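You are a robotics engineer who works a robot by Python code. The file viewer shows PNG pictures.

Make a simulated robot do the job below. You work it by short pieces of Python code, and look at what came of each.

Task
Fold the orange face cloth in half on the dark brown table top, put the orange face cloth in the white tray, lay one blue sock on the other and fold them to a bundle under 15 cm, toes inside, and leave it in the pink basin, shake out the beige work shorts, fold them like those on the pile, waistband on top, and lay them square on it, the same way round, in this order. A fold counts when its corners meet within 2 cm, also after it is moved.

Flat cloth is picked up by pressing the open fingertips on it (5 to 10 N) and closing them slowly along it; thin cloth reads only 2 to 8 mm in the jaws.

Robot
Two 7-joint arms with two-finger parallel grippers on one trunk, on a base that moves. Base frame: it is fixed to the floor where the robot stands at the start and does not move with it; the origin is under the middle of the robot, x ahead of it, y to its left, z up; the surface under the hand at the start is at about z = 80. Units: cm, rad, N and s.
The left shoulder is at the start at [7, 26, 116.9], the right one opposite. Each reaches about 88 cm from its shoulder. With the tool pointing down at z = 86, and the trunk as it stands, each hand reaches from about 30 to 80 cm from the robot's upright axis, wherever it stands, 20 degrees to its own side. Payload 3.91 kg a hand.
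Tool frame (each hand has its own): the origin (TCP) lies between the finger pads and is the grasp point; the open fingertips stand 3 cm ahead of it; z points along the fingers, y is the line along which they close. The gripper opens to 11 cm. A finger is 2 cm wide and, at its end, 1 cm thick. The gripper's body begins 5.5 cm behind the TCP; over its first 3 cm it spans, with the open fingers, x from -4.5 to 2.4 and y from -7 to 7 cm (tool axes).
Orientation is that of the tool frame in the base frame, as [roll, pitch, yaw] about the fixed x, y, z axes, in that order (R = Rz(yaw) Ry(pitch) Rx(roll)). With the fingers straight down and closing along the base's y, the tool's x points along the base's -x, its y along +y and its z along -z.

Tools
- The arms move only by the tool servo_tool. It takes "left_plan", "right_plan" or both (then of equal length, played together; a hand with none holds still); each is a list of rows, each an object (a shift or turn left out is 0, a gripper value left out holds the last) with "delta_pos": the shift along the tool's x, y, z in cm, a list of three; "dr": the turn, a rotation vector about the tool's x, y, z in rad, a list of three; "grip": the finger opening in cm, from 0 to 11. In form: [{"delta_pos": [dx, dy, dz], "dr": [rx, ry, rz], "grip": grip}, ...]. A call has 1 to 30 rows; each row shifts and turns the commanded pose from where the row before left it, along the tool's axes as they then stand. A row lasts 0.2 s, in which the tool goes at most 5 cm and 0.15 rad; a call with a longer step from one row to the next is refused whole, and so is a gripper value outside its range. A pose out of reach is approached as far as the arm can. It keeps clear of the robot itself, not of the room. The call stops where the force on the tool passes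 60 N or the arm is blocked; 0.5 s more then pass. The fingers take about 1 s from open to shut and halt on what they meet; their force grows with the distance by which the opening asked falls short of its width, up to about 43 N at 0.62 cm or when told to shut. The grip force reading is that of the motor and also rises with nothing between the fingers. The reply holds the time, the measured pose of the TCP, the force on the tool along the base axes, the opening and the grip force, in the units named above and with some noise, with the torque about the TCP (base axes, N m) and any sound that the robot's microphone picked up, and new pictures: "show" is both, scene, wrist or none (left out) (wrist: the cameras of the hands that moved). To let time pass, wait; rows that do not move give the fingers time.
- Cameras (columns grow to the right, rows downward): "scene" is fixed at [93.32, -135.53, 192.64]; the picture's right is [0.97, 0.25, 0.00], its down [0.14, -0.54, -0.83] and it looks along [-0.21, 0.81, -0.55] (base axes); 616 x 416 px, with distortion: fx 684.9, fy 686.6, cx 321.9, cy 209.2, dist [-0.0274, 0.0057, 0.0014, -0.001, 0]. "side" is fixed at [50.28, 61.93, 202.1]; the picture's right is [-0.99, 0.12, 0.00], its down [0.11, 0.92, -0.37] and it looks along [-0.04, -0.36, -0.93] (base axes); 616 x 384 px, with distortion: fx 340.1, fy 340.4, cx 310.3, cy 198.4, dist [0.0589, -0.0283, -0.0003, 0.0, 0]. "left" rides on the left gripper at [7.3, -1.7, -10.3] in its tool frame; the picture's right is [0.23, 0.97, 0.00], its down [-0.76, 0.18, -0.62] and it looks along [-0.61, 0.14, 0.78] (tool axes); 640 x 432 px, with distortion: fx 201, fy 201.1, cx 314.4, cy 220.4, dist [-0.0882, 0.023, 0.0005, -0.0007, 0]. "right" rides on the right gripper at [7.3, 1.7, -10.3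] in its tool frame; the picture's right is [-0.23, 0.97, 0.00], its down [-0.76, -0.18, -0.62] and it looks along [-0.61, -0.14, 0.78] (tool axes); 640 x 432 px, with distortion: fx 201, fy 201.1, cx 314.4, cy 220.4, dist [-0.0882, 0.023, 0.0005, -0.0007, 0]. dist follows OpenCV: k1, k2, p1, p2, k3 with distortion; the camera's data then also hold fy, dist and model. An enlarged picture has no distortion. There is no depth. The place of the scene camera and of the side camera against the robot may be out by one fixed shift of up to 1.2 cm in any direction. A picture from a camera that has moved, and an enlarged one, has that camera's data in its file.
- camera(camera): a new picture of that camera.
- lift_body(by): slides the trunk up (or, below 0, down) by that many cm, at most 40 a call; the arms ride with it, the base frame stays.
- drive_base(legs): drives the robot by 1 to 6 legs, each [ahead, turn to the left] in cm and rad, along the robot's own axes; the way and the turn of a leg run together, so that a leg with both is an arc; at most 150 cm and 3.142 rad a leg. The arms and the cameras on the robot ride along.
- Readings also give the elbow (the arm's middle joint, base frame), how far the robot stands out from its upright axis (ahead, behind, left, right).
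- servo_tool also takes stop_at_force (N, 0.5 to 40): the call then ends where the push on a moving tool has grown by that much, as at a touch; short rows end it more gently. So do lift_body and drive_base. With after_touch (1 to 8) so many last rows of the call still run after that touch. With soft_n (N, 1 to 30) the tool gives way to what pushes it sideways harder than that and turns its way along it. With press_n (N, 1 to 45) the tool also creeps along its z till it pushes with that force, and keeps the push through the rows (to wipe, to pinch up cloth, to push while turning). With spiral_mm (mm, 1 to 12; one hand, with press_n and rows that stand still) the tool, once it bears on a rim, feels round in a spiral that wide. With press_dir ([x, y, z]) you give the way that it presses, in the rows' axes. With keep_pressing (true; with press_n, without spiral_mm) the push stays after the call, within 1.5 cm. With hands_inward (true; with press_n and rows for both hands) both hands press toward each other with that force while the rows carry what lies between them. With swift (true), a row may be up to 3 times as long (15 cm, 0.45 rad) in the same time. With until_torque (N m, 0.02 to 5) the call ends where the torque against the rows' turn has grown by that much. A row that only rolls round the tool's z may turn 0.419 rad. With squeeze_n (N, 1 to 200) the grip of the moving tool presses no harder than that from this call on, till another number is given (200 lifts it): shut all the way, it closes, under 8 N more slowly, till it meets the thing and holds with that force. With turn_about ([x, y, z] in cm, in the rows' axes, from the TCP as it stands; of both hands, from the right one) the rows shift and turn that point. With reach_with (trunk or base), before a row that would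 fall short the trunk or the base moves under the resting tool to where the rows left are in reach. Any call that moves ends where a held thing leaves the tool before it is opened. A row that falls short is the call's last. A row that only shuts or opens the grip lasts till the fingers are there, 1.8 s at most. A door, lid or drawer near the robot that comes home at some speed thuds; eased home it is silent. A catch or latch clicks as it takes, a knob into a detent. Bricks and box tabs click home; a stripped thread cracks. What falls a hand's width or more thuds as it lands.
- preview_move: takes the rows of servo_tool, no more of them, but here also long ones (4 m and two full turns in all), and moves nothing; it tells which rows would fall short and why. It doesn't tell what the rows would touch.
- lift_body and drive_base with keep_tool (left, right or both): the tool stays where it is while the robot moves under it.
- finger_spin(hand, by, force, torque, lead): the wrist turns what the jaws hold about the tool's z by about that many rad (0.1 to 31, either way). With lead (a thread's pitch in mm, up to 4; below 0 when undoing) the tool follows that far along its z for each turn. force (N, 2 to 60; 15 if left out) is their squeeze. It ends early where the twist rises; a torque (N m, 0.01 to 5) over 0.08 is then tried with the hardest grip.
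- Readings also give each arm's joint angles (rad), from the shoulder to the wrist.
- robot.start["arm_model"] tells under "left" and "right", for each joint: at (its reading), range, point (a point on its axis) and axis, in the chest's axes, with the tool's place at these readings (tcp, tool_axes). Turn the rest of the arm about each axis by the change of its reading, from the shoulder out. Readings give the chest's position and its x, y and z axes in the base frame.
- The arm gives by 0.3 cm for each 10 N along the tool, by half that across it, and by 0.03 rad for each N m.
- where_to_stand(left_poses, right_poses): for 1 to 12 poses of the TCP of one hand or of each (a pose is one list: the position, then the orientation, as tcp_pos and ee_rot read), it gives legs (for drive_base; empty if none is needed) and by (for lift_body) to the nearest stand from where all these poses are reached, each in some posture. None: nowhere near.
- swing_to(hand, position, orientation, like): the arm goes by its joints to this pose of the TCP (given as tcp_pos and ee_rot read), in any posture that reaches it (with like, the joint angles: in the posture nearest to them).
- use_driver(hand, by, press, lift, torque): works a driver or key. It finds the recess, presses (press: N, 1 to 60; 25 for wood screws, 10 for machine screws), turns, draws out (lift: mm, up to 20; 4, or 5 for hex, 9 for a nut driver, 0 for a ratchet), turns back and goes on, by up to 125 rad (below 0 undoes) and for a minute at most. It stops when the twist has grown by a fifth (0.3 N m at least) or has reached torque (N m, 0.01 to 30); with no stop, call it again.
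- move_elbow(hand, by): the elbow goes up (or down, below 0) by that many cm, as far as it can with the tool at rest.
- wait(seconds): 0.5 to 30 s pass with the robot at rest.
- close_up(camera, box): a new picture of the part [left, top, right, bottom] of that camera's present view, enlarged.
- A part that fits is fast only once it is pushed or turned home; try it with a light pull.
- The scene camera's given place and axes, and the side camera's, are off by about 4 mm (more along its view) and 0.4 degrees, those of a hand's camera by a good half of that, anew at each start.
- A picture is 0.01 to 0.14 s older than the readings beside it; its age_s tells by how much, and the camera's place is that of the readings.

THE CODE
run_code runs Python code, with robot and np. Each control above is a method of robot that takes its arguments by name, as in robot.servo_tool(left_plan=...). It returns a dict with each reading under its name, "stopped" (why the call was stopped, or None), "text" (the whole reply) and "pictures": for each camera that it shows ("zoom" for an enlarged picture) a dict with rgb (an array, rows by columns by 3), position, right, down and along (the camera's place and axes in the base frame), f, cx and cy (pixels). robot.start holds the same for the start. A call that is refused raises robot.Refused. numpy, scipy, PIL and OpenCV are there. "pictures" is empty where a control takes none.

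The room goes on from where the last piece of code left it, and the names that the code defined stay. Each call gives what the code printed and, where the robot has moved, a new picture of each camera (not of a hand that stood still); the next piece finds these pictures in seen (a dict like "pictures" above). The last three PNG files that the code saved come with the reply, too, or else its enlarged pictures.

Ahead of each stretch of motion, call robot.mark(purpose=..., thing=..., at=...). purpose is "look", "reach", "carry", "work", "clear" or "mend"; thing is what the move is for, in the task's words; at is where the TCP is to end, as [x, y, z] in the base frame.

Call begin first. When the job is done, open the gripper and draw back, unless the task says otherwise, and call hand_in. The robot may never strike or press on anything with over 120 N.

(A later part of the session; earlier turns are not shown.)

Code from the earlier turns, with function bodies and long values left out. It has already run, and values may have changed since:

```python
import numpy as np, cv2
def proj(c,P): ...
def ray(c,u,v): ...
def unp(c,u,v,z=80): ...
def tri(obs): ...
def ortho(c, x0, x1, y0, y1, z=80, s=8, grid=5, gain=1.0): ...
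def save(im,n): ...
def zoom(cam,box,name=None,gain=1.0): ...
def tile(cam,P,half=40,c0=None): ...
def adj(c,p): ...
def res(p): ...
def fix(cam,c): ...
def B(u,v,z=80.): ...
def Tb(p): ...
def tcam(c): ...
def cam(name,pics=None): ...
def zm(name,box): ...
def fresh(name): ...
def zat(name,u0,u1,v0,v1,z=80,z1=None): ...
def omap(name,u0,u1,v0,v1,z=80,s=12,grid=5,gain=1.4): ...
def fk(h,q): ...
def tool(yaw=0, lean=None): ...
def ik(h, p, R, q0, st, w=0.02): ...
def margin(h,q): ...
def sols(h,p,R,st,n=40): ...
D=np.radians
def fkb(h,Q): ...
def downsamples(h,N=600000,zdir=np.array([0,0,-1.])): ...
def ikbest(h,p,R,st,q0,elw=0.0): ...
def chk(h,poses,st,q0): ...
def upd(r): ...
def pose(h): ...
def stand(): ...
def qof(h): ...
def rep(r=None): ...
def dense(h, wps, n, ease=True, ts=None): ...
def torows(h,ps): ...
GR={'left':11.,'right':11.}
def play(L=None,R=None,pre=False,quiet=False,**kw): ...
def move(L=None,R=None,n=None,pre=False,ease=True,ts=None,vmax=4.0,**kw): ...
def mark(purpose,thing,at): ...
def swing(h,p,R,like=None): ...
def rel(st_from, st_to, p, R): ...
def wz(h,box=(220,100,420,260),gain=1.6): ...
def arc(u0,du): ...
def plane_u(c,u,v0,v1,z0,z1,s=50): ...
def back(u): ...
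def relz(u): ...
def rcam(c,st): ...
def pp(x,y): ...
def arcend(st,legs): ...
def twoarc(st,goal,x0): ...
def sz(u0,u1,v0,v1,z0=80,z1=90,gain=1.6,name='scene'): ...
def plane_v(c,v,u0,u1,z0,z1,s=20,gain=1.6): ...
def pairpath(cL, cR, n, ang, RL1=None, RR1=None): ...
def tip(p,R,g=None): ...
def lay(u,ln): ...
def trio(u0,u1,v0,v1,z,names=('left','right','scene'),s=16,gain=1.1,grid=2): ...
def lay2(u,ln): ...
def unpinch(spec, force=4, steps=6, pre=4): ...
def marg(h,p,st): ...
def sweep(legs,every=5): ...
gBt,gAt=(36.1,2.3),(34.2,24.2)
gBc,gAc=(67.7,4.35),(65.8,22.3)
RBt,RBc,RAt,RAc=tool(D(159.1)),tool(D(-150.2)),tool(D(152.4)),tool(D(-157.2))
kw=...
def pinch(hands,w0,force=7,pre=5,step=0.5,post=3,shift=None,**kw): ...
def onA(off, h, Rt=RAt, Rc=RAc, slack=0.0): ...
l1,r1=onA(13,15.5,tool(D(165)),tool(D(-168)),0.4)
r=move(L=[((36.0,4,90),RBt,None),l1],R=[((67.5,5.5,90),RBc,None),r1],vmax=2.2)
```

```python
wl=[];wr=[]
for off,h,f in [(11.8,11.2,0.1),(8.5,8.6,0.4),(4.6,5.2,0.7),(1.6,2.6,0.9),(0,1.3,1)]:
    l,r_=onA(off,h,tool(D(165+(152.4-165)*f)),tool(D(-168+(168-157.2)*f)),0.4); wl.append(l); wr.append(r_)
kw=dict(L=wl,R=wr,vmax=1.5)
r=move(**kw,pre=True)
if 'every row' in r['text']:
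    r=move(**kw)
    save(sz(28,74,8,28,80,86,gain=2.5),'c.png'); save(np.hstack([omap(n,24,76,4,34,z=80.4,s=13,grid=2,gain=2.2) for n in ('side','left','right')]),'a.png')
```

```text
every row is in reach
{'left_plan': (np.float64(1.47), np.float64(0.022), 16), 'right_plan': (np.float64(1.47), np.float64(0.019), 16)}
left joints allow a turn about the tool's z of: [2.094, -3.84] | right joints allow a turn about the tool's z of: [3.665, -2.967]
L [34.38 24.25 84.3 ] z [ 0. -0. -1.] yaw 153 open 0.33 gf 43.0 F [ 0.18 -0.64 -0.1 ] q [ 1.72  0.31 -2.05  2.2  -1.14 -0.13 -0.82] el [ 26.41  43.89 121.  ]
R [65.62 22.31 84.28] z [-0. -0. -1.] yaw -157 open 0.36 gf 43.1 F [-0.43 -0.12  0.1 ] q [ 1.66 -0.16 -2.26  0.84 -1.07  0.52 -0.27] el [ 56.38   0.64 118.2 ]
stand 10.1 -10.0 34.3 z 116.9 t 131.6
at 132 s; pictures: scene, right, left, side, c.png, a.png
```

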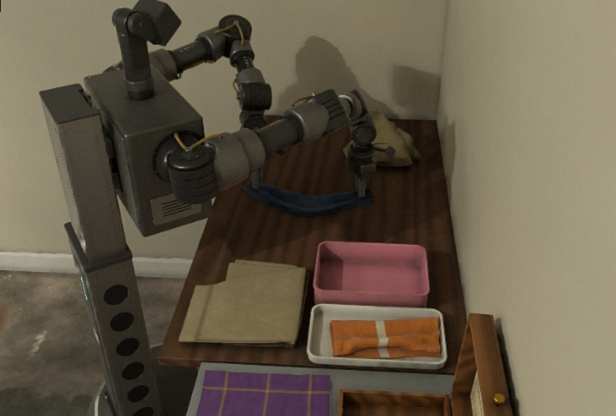

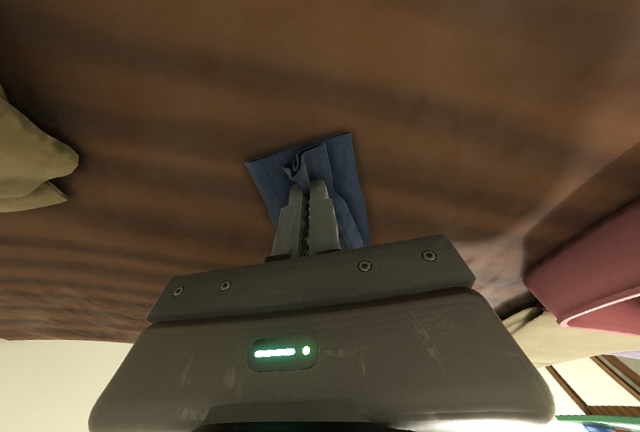

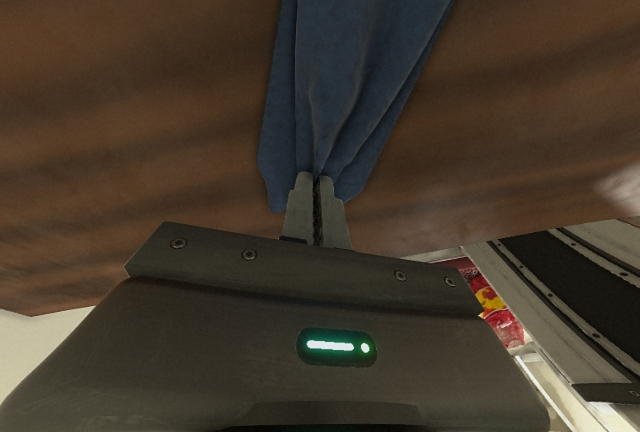

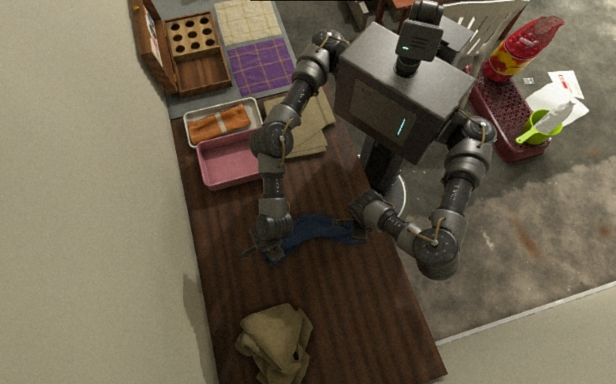

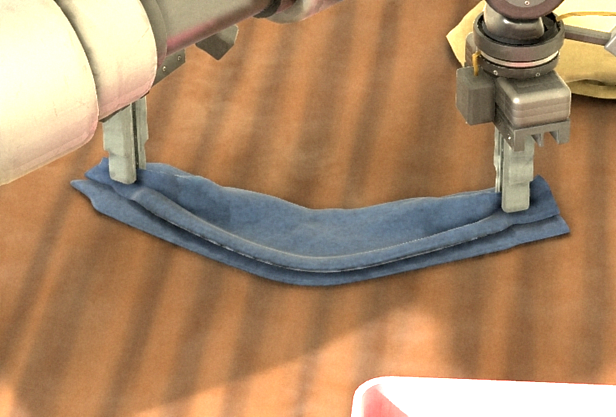

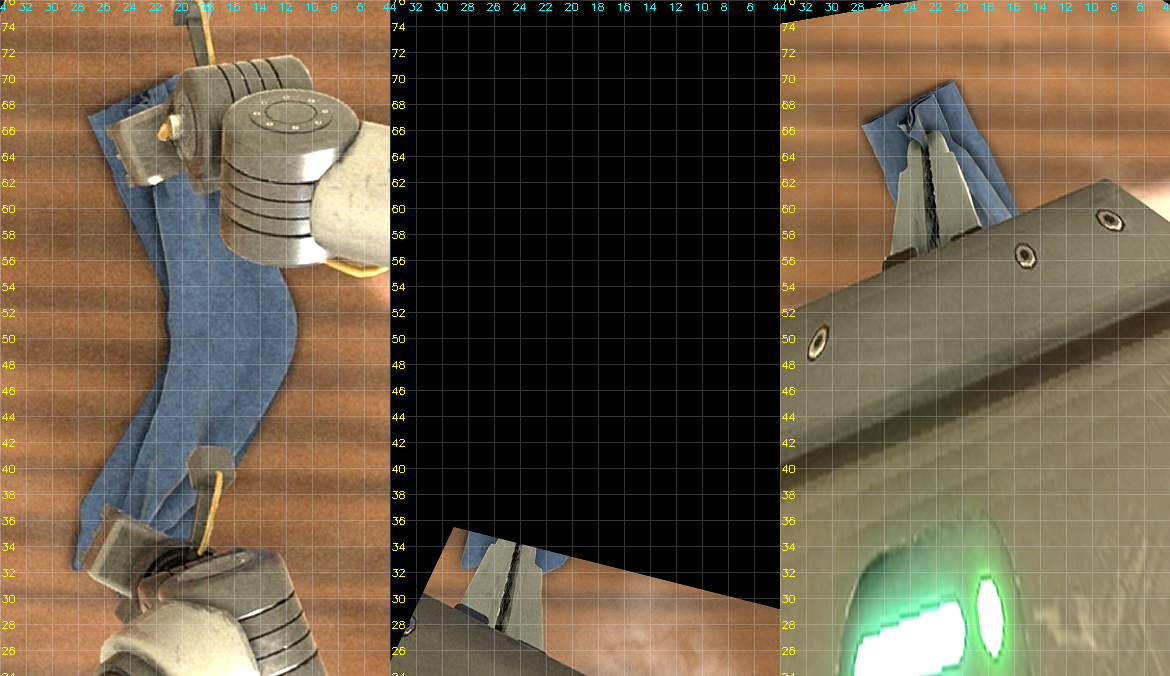

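```python
mark('clear','blue sock',(*gAt,88))
r=unpinch({'left':(4.2,(0,0,0)),'right':(4.2,(0,0,0))},steps=6,pre=5,force=5)
pl,Rl=pose('left'); pr,Rr=pose('right')
r=move(L=[(pl+[0,0,2],Rl,4.2),(pl+[0,0,6],Rl,11)],R=[(pr+[0,0,2],Rr,4.2),(pr+[0.5,-1,9],Rr,11)],n=7,ts=[2.5,7],ease=False)
save(sz(28,74,8,28,80,86,gain=2.5),'c.png'); save(np.hstack([omap(n,24,76,4,34,z=80.4,s=13,grid=2,gain=2.2) for n in ('side','left','right')]),'a.png')
```

```text
left_mean force: [0.56, 0.33, 2.44] | right_mean force: [-0.73, 0.49, 2.74] | left joints allow a turn about the tool's z of: [2.094, -3.84] | right joints allow a turn about the tool's z of: [4.014, -2.967]
L [34.4  24.24 83.41] z [ 0. -0. -1.] yaw 152 open 4.15 gf 0.1 F [1.14 0.09 3.5 ] q [ 1.7   0.31 -2.05  2.19 -1.13 -0.15 -0.84] el [ 26.52  43.87 120.2 ]
R [65.53 22.38 83.37] z [ 0. -0. -1.] yaw -157 open 4.2 gf 0.0 F [-0.85  0.87  4.7 ] q [ 1.64 -0.17 -2.27  0.82 -1.06  0.51 -0.27] el [ 56.2    0.77 117.5 ]
stand 10.1 -10.0 34.3 z 116.9 t 135.7
left joints allow a turn about the tool's z of: [2.094, -3.665] | right joints allow a turn about the tool's z of: [3.491, -2.967]
L [34.39 24.22 89.29] z [ 0. -0. -1.] yaw 152 open 11.0 gf 0.1 F [ 0.12 -0.43  0.  ] q [ 1.83  0.34 -1.97  2.27 -1.17 -0.01 -0.77] el [ 25.32  43.99 125.  ]
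R [66.1  21.28 92.15] z [ 0. -0. -1.] yaw -157 open 11.0 gf 0.0 F [ 0.   0.  -0.4] q [ 1.81 -0.1  -2.19  0.96 -1.16  0.55 -0.27] el [ 57.44  -1.29 124.  ]
stand 10.1 -10.0 34.3 z 116.9 t 137.5
at 138 s; pictures: scene, right, left, side, c.png, a.png
```

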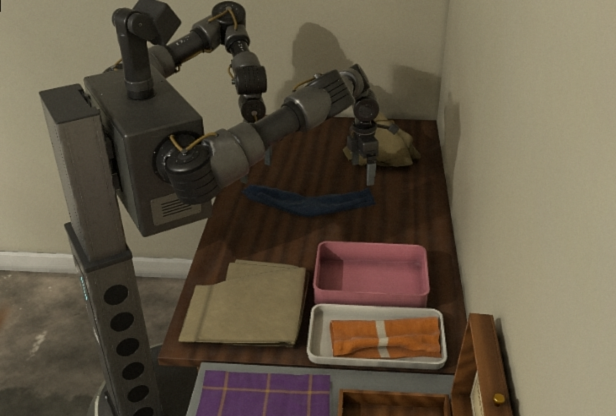

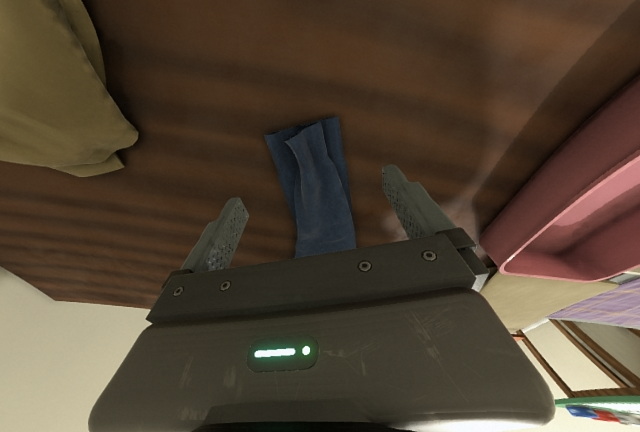

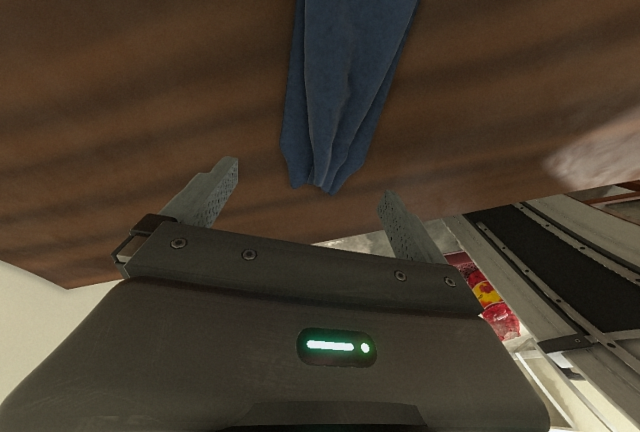

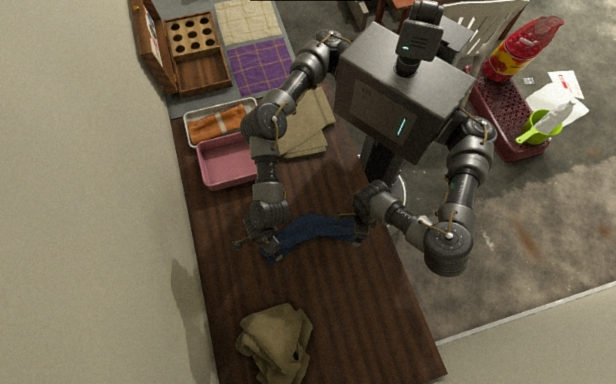

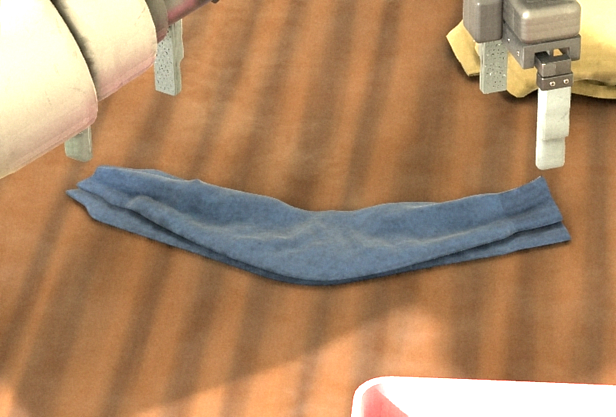

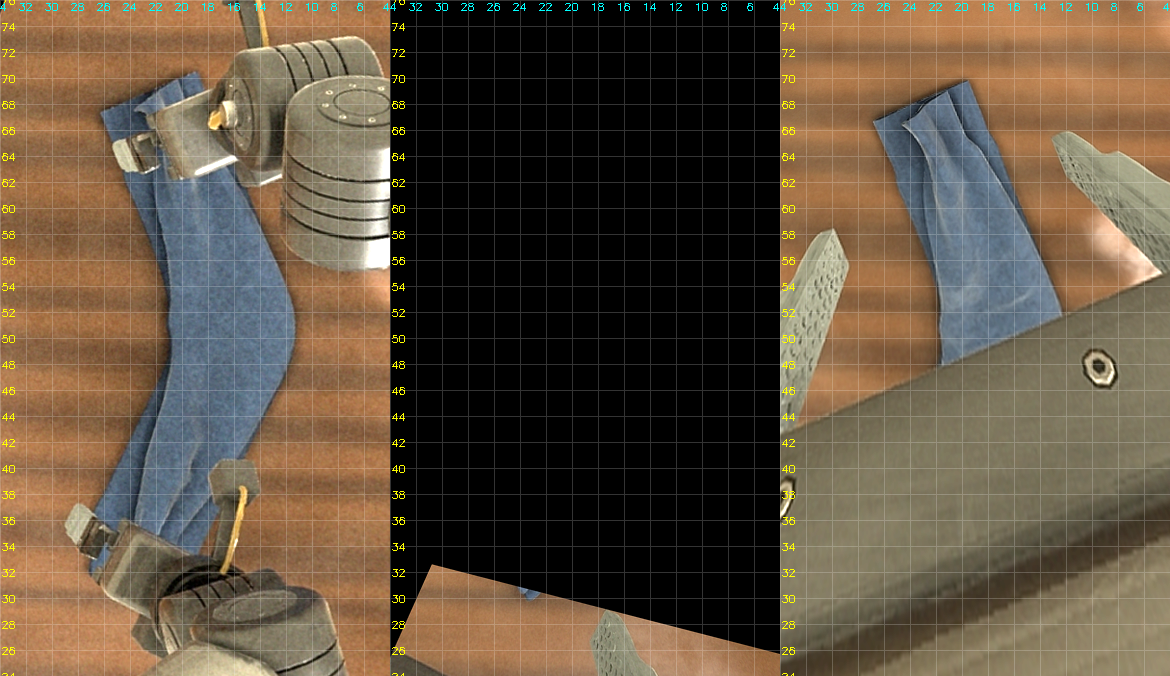

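```python
zl=zm('left',(200,0,480,220))
save(ortho(zl,26,48,12,34,z=80.3,s=26,grid=1,gain=2.6),'a.png')
save(np.clip(zm('left',(250,110,400,210))['rgb']*3.0,0,255).astype(np.uint8),'b.png')
save(sz(28,44,18,30,80,84,gain=3),'c.png')
```

```text
at 138 s; pictures: a.png, b.png, c.png
```

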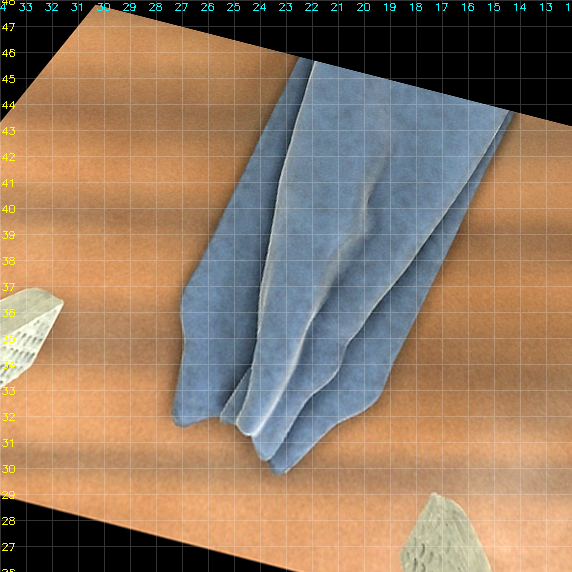

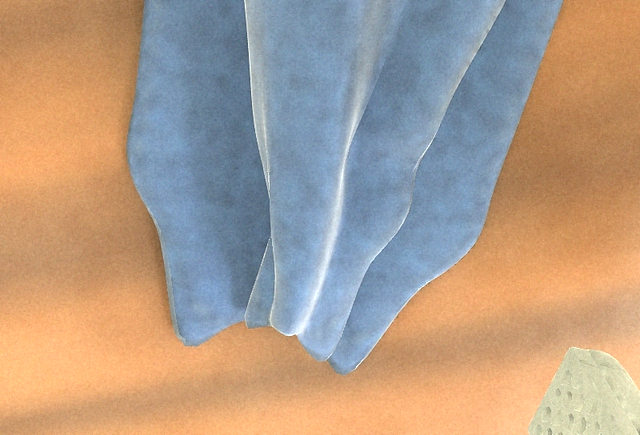

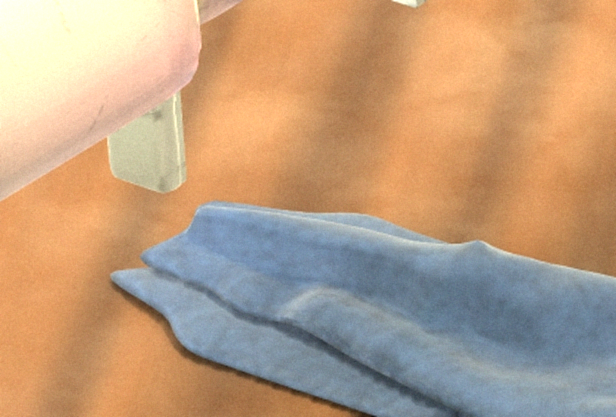

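```python
def dirv(a): return np.array([np.cos(D(a)),np.sin(D(a)),0.])
e=dirv(-26); notch=np.array([31.9,25.15,80.0])
Rtoe=tool(D(-116),tuple(0.11*e[:2]))
ctr=notch+2.7*e
mark('reach','blue socks',tuple(ctr+[0,0,3.5]))
kw=dict(L=[tip(ctr+[0,0,5.5],tool(D(-150)),7.2),tip(ctr+[0,0,3.2],Rtoe,6.6),tip(ctr+[0,0,1.6],Rtoe)],
        R=[((68,13,94),tool(D(150)),7),((69,9,94),tool(D(120)),5.6),((69,8,94),tool(D(113)),None)],ts=[8,13,15],n=16,ease=False)
r=move(**kw,pre=True)
if 'every row' in r['text']:
    r=move(**kw)
    save(wz('left',(170,70,470,270),2.5),'a.png'); save(sz(26,44,18,30,80,86,gain=3),'c.png')
```

```text
every row is in reach
{'left_plan': (np.float64(0.82), np.float64(0.118), 16), 'right_plan': (np.float64(1.17), np.float64(0.108), 16)}
left joints allow a turn about the tool's z of: [3.665, -2.269] | right joints allow a turn about the tool's z of: [1.745, -4.538]
L [34.08 24.12 84.53] z [ 0.09 -0.05 -0.99] yaw -116 open 6.6 gf 0.0 F [-0.06 -0.29  0.2 ] q [ 1.68  0.39 -2.    2.27 -1.13 -0.23  0.76] el [ 24.34  45.8  119.7 ]
R [69.07  8.02 93.89] z [-0.    0.01 -1.  ] yaw 113 open 5.51 gf 0.0 F [-0.37  0.17  0.1 ] q [ 1.87  0.33 -2.02  1.48 -1.24  0.31  1.34] el [ 65.34 -15.08 126.5 ]
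stand 10.1 -10.0 34.3 z 117.0 t 141.4
at 141 s; pictures: scene, right, left, side, a.png, c.png
```

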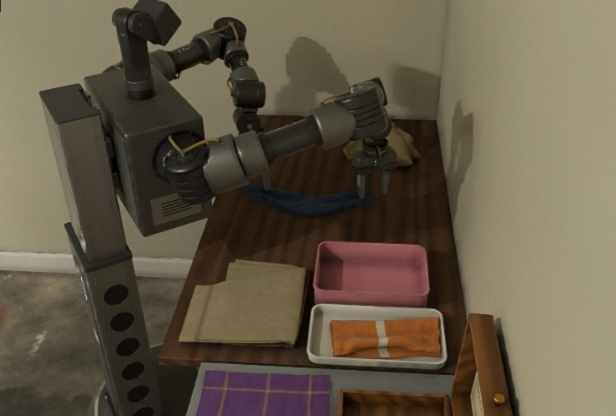

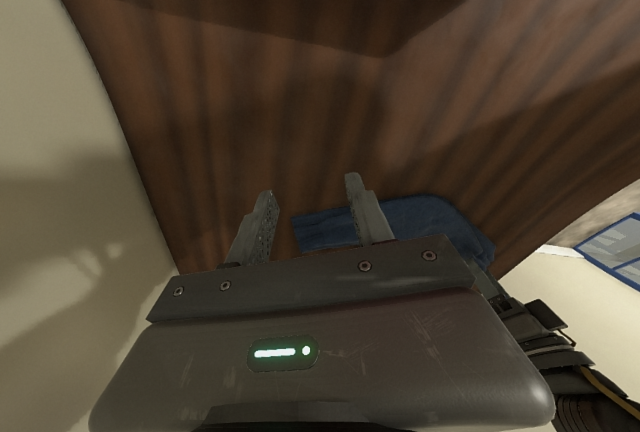

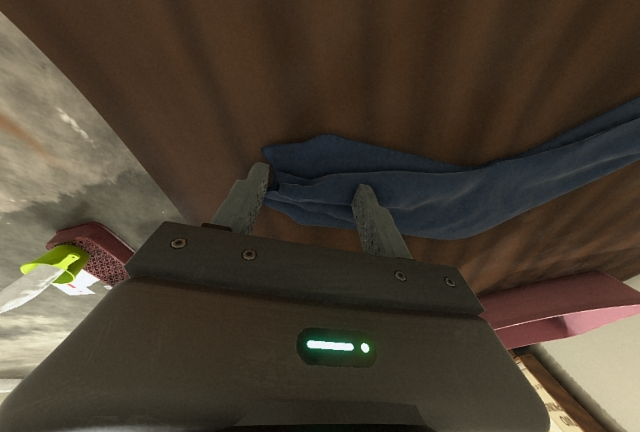

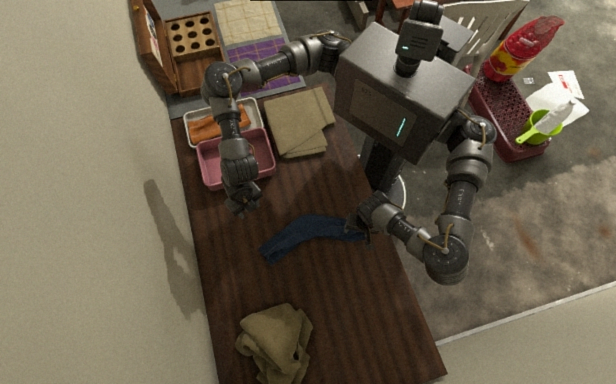

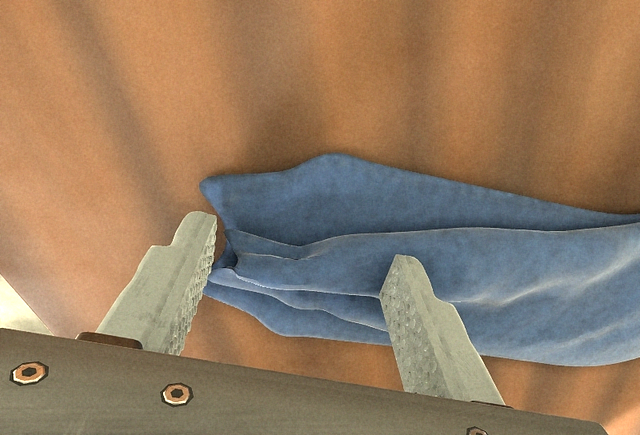

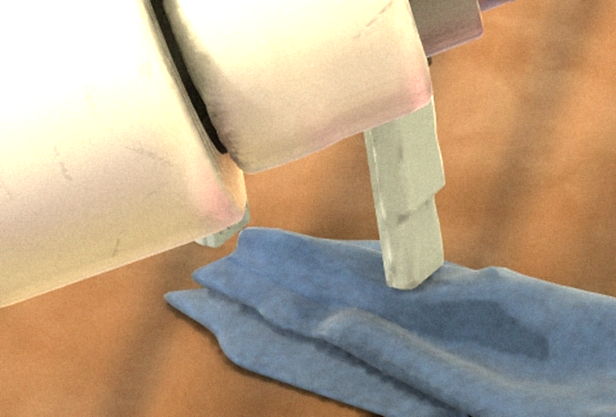

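```python
r=pinch(['left'],6.6,pre=7,step=0.55,post=4,shift={'left':tuple(2.9*e)},force=8)
save(wz('left',(200,90,440,250),2.8),'a.png'); save(sz(30,46,16,30,80,86,gain=3),'c.png')
```

```text
left_mean force: [-1.77, 0.29, 7.23] | right_mean force: [-0.4, -0.03, -0.3] | left joints allow a turn about the tool's z of: [3.665, -2.269]
L [36.7  22.83 83.4 ] z [ 0.09 -0.05 -0.99] yaw -116 open 0.64 gf 14.5 F [-1.63  0.51  7.5 ] q [ 1.65  0.33 -1.98  2.17 -1.13 -0.22  0.73] el [ 26.2   44.34 118.5 ]
R [69.01  7.99 93.96] z [-0.    0.01 -1.  ] yaw 113 open 5.51 gf 0.0 F [-0.29  0.06 -0.2 ] q [ 1.87  0.33 -2.02  1.48 -1.24  0.31  1.34] el [ 65.34 -15.08 126.5 ]
stand 10.1 -10.0 34.3 z 117.0 t 146.4
at 146 s; pictures: scene, left, side, a.png, c.png
```

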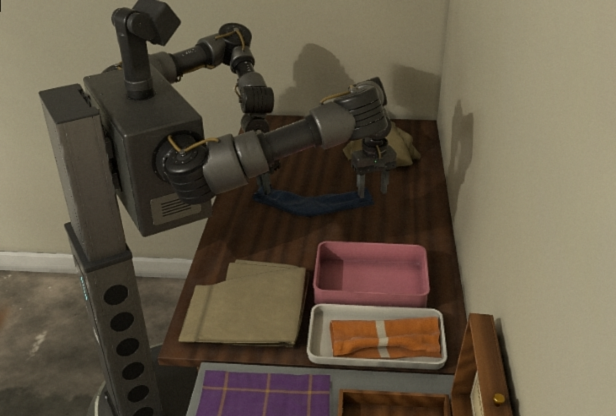

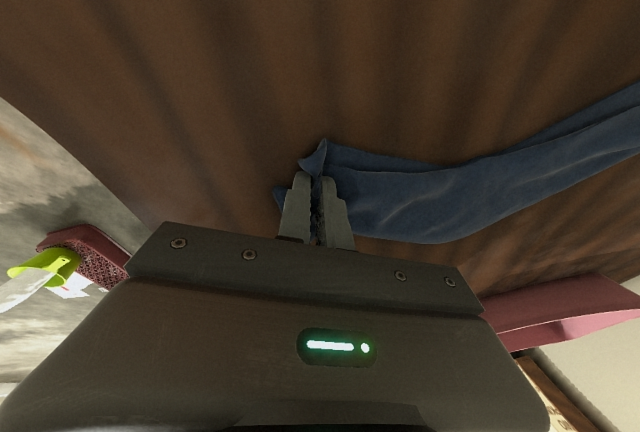

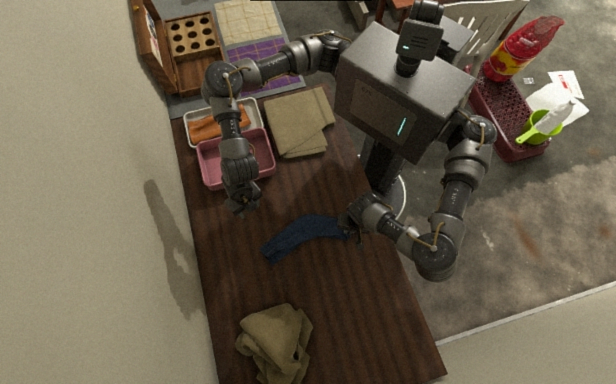

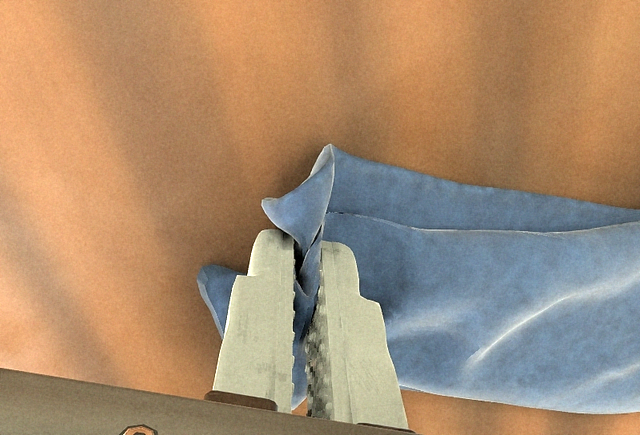

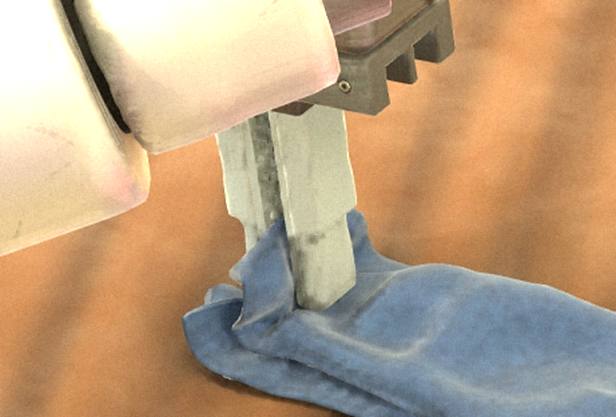

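```python
mark('work','blue socks',(53.2,18.1,85.5))
r=move(L=[tip((37.2,22.6,81.2),Rtoe),tip((39.3,21.5,85),tool(D(-112))),tip((43.5,19.4,88.3),tool(D(-104)))],n=10,ts=[2,6,10],ease=False)
save(wz('left',(170,70,470,270),2.8),'a.png'); save(sz(32,56,12,28,80,90,gain=3),'c.png')
```

```text
left joints allow a turn about the tool's z of: [4.014, -2.094]
L [43.57 19.34 90.96] z [-0. -0. -1.] yaw -104 open 0.61 gf 14.3 F [ 0.02 -0.41 -0.2 ] q [ 1.84  0.11 -1.93  1.94 -1.17  0.14  0.97] el [ 31.02  37.43 126.1 ]
R [69.07  8.03 93.9 ] z [-0.    0.01 -1.  ] yaw 113 open 5.51 gf 0.0 F [-0.12 -0.08  0.2 ] q [ 1.87  0.33 -2.02  1.48 -1.24  0.31  1.34] el [ 65.34 -15.08 126.5 ]
stand 10.1 -10.0 34.3 z 117.0 t 148.9
at 149 s; pictures: scene, left, side, a.png, c.png
```

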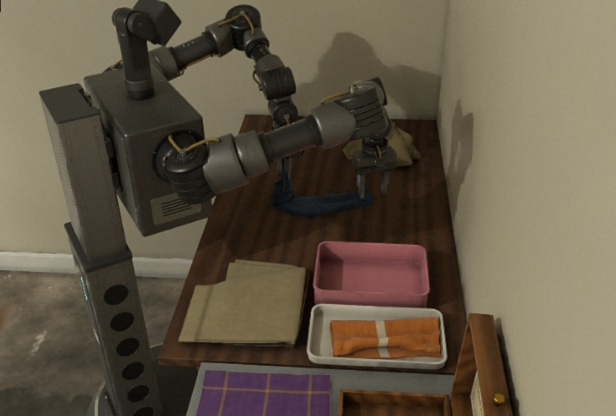

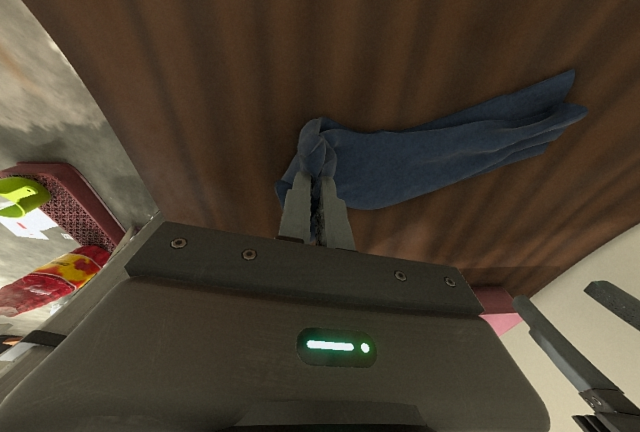

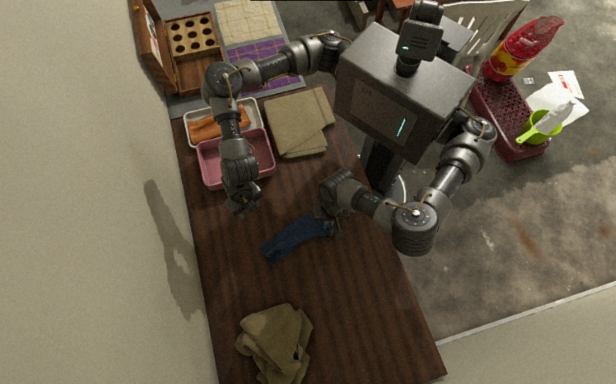

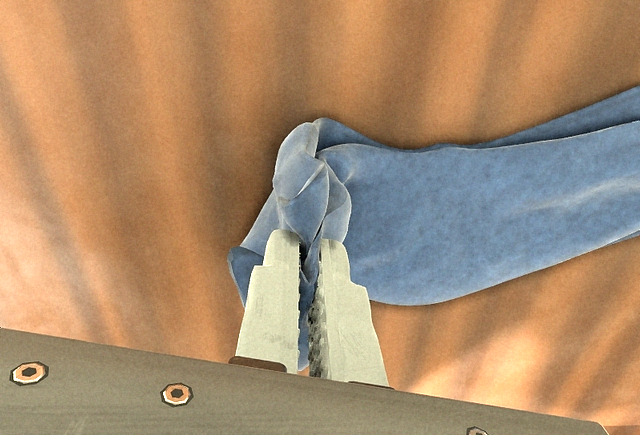

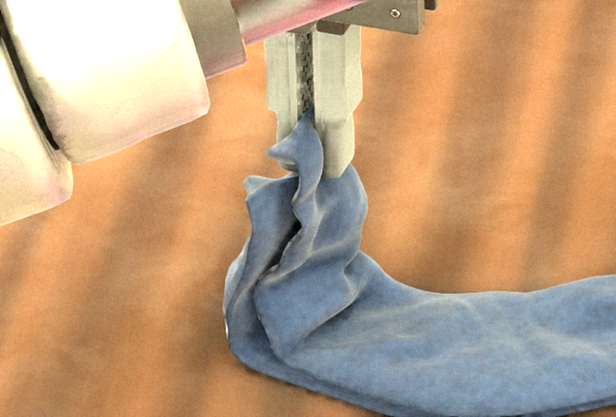

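```python
r=move(L=[tip((47,18.6,88.2),tool(D(-98))),tip((50.7,18.2,85.8),tool(D(-93))),tip((53.0,18.1,82.6),tool(D(-90)))],vmax=1.6)
save(wz('left',(150,70,490,290),2.8),'a.png'); save(sz(38,62,8,28,80,86,gain=3),'c.png')
save(np.hstack([omap(n,38,74,6,30,z=80.6,s=16,grid=2,gain=2.4) for n in ('side','left','right')]),'b.png')
```

```text
left joints allow a turn about the tool's z of: [4.189, -2.094]
L [53.04 18.16 85.65] z [ 0.  0. -1.] yaw -90 open 0.61 gf 14.0 F [-0.15 -0.28  0.2 ] q [ 1.71 -0.09 -1.99  1.45 -1.16  0.19  0.95] el [ 35.54  31.7  120.9 ]
R [69.06  8.02 93.91] z [-0.    0.01 -1.  ] yaw 113 open 5.51 gf 0.0 F [-0.2   0.04  0.  ] q [ 1.87  0.33 -2.02  1.48 -1.24  0.31  1.34] el [ 65.34 -15.08 126.5 ]
stand 10.1 -10.0 34.3 z 117.0 t 151.4
at 152 s; pictures: scene, left, side, a.png, c.png, b.png
```

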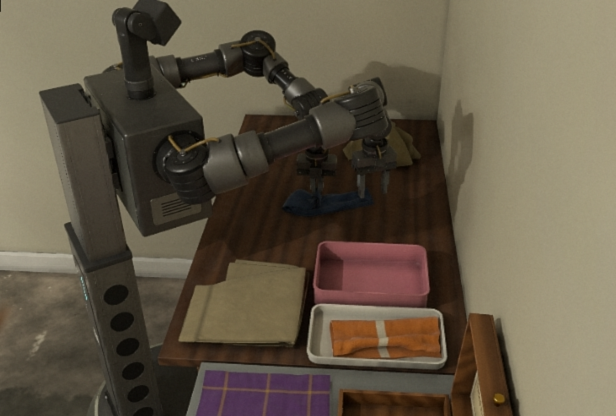

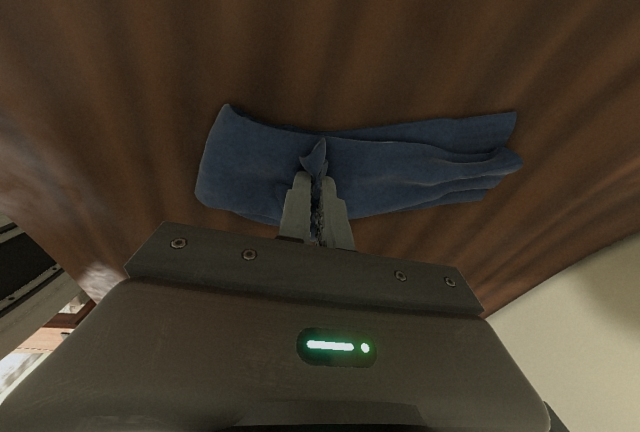

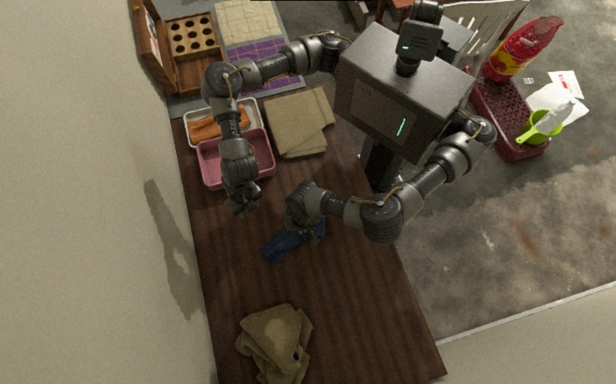

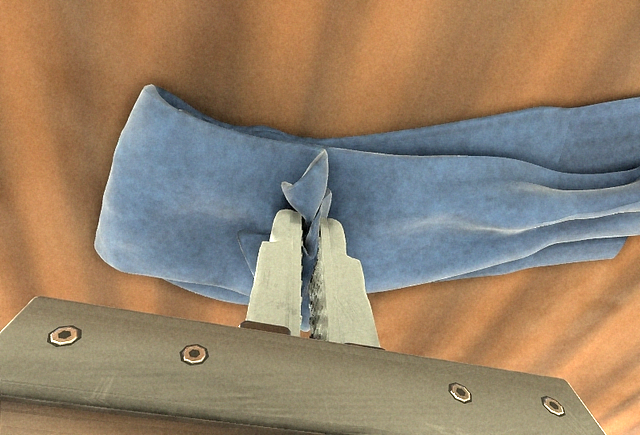

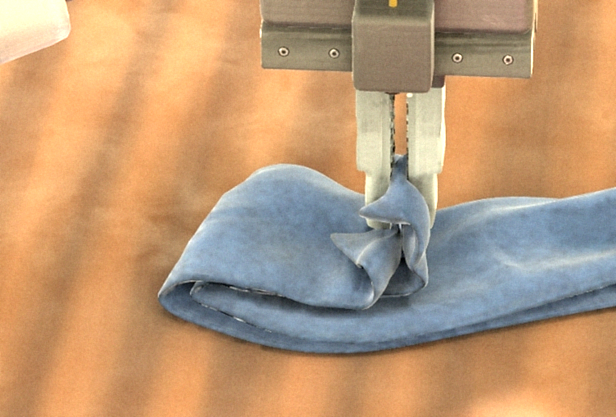

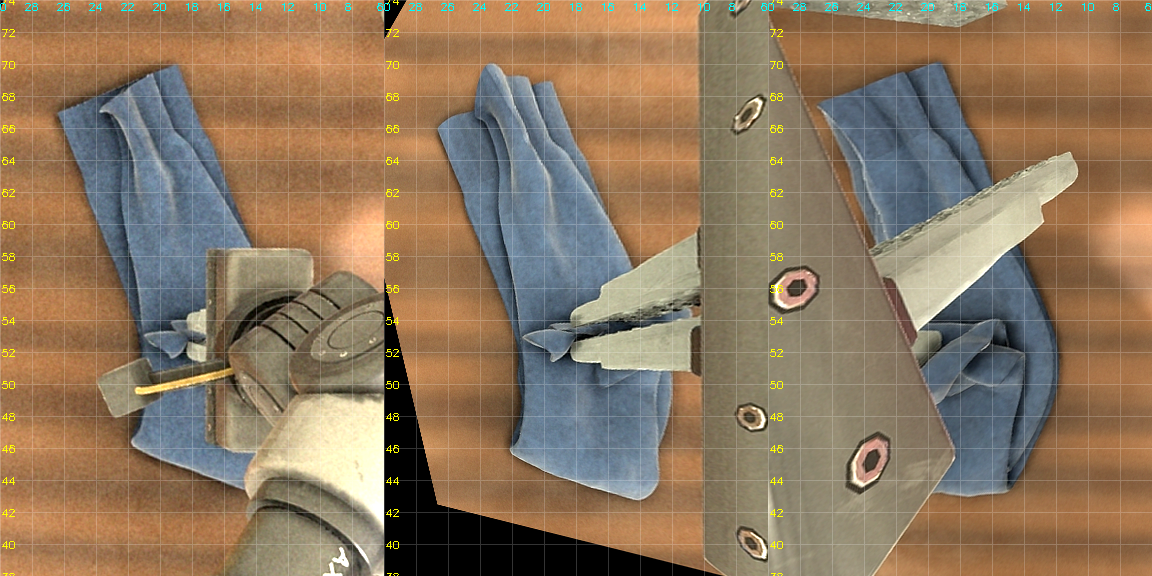

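```python
mark('clear','blue socks',(38,33,98))
Rk=tool(D(-90),(0.45,0))
kw=dict(L=[tip((52.3,18.1,82.2),Rk),tip((51.8,18.1,82.3),Rk,2.4),tip((48.5,18.2,82.8),Rk),tip((46.5,19,87),tool(D(-90),(0.25,0))),((40,32,98),tool(D(-90)),None)],n=23,ts=[4,7,11,15,23],ease=False)
r=move(**kw,pre=True)
if 'every row' in r['text']:
    r=move(**kw)
    save(sz(38,74,8,28,80,86,gain=3),'c.png')
    save(np.hstack([omap(n,38,74,6,30,z=80.6,s=16,grid=2,gain=2.4) for n in ('side','left','right')]),'b.png')
e2=-dirv(22); cuff=np.array([68.25,22.8,80.]); ctr2=cuff+2.2*e2
Rcf=tool(D(112),tuple(0.10*e2[:2]))
chk('right',[tip(ctr2+[0,0,0.3],Rcf)[:2],tip(ctr2+[0,0,4],Rcf)[:2]],stand(),qof('right'))
move(R=[tip(ctr2+[0,0,6],Rcf),tip(ctr2+[0,0,0.2],Rcf)],pre=True)
```

```text
every row is in reach
{'left_plan': (np.float64(2.83), np.float64(0.112), 23)}
left joints allow a turn about the tool's z of: [4.014, -2.094]
L [39.92 31.93 97.93] z [ 0.01 -0.   -1.  ] yaw -90 open 2.41 gf 0.0 F [ 0.02 -0.41  0.  ] q [ 2.02  0.43 -1.98  1.99 -1.21  0.28  0.93] el [ 20.74  45.05 131.3 ]
R [69.12  7.99 93.91] z [-0.    0.01 -1.  ] yaw 113 open 5.51 gf 0.1 F [-0.06  0.21 -0.4 ] q [ 1.87  0.33 -2.02  1.48 -1.24  0.31  1.34] el [ 65.34 -15.08 126.5 ]
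stand 10.1 -10.0 34.3 z 117.0 t 156.7
right [66.5 22.1 83.3] err 0.01 m 0.10 [ 1.58 -0.27 -2.46  0.54 -1.06  0.83  1.21] [ 53.49   2.65 114.89]
right [66.5 22.1 87. ] err 0.01 m 0.15 [ 1.66 -0.25 -2.41  0.6  -1.12  0.83  1.19] [ 54.07   2.26 117.86]
every row is in reach
{'right_plan': (np.float64(3.98), np.float64(0.02), 9)}
at 157 s; pictures: scene, left, side, c.png, b.png
```

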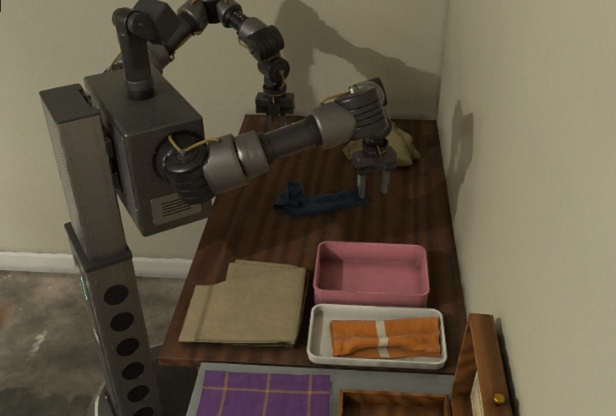

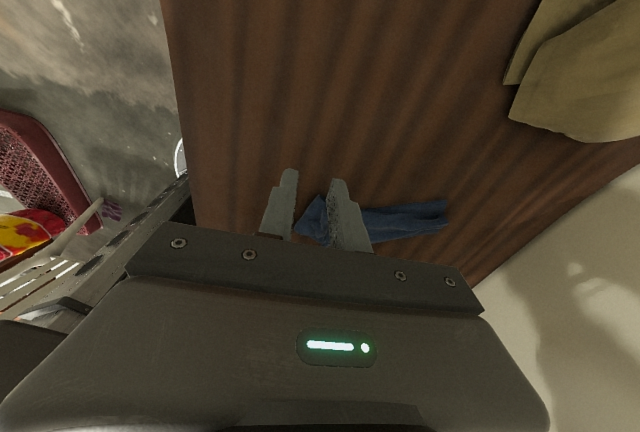

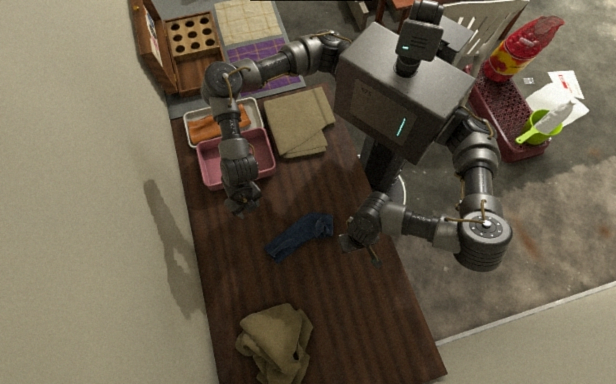

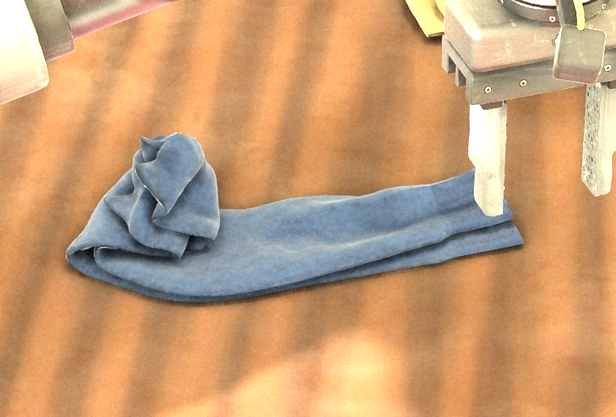

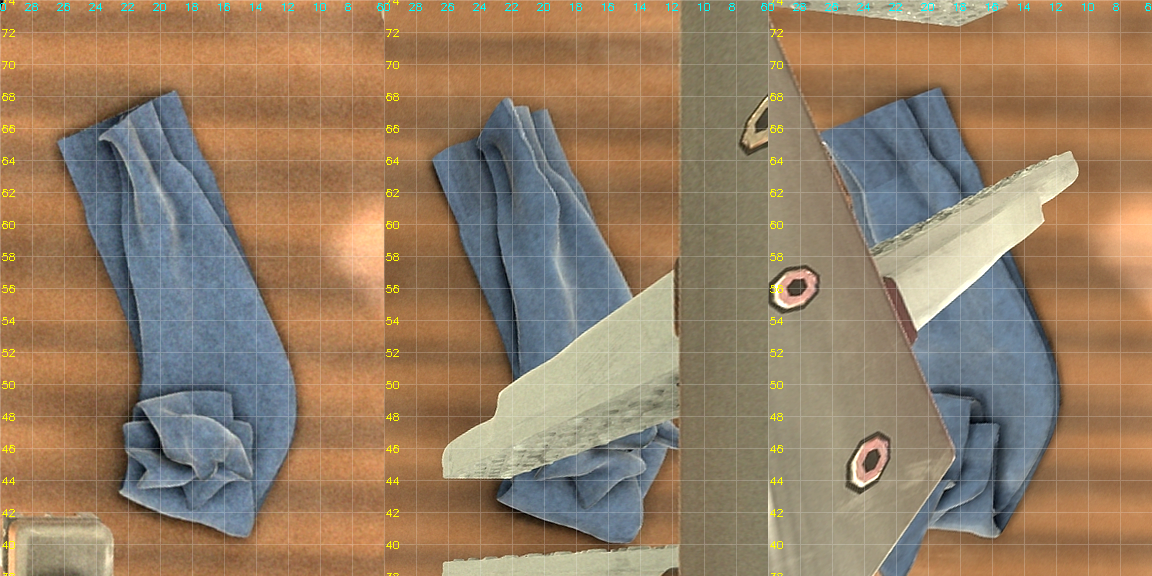

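```python
rep()
e2=-dirv(22.5); cuff=np.array([66.6,22.6,80.]); ctr2=cuff+2.0*e2
Rcf=tool(D(112.5),tuple(0.11*e2[:2]))
mark('reach','blue socks',tuple(ctr2+[0,0,3.5]))
kw=dict(R=[tip(ctr2+[0.8,-3,7.5],Rcf),tip(ctr2+[0,0,4],Rcf),tip(ctr2+[0,0,1.6],Rcf)],vmax=2.5)
r=move(**kw,pre=True)
if 'every row' in r['text']:
    r=move(**kw)
    save(wz('right',(170,70,470,270),2.5),'a.png'); save(sz(56,72,16,30,80,86,gain=3),'c.png')
```

```text
L [39.92 31.93 97.93] z [ 0.01 -0.   -1.  ] yaw -90 open 2.41 gf 0.0 F [ 0.02 -0.41  0.  ] q [ 2.02  0.43 -1.98  1.99 -1.21  0.28  0.93] el [ 20.74  45.05 131.3 ]
R [69.12  7.99 93.91] z [-0.    0.01 -1.  ] yaw 113 open 5.51 gf 0.1 F [-0.06  0.21 -0.4 ] q [ 1.87  0.33 -2.02  1.48 -1.24  0.31  1.34] el [ 65.34 -15.08 126.5 ]
stand 10.1 -10.0 34.3 z 117.0 t 156.7
every row is in reach
{'right_plan': (np.float64(2.35), np.float64(0.02), 11)}
right joints allow a turn about the tool's z of: [2.094, -4.538]
L [39.89 31.99 97.98] z [ 0.01 -0.   -1.  ] yaw -90 open 2.41 gf 0.0 F [ 0.08 -0.12  0.1 ] q [ 2.02  0.43 -1.98  1.99 -1.21  0.28  0.93] el [ 20.73  44.96 131.4 ]
R [65.   22.01 84.61] z [-0.1  -0.05 -0.99] yaw 113 open 5.51 gf 0.1 F [-0.49  0.09 -0.4 ] q [ 1.6  -0.24 -2.3   0.59 -1.2   0.72  1.13] el [ 54.18   2.48 116.2 ]
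stand 10.1 -10.0 34.3 z 117.0 t 159.3
at 160 s; pictures: scene, right, side, a.png, c.png
```

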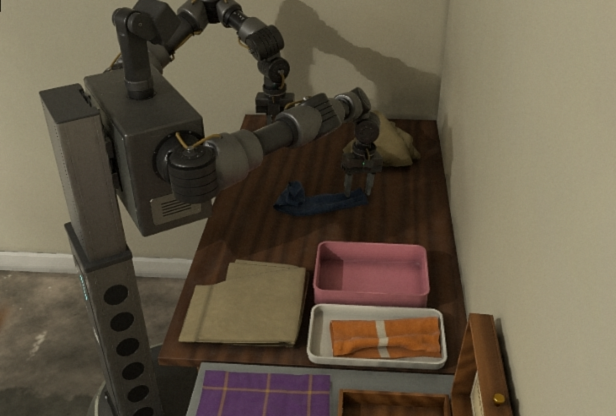

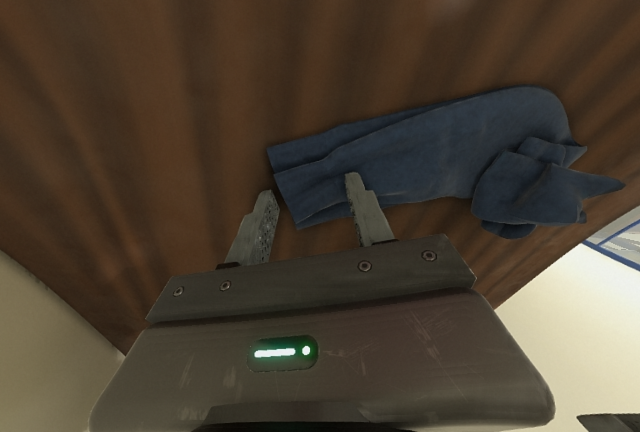

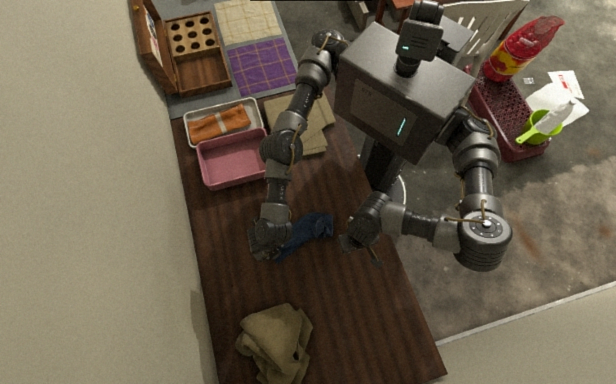

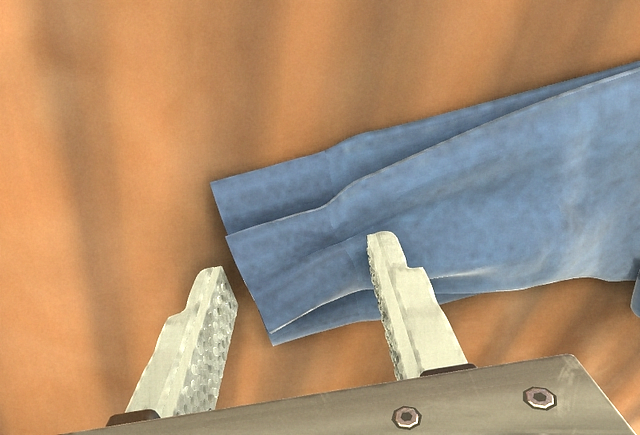

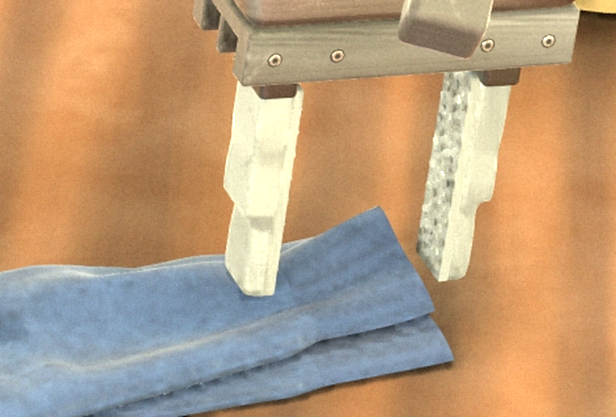

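```python
r=pinch(['right'],5.5,pre=7,step=0.55,post=4,shift={'right':tuple(2.3*e2)},force=8)
save(wz('right',(200,90,440,250),2.8),'a.png'); save(sz(54,70,14,30,80,86,gain=3),'c.png')
```

```text
left_mean force: [0.14, -0.13, 0.09] | right_mean force: [1.63, 0.73, 7.29] | right joints allow a turn about the tool's z of: [1.92, -4.538]
L [39.85 31.95 98.02] z [ 0.01 -0.   -1.  ] yaw -90 open 2.41 gf 0.1 F [ 0.28 -0.15  0.1 ] q [ 2.02  0.43 -1.98  1.99 -1.21  0.28  0.93] el [ 20.73  44.96 131.4 ]
R [62.81 21.03 83.45] z [-0.1  -0.04 -0.99] yaw 112 open 0.68 gf 17.0 F [ 1.48 -0.79  9.4 ] q [ 1.6  -0.14 -2.11  0.81 -1.22  0.49  1.22] el [ 56.72   0.27 116.5 ]
stand 10.1 -10.0 34.3 z 117.0 t 169.4
at 170 s; pictures: scene, right, side, a.png, c.png
```

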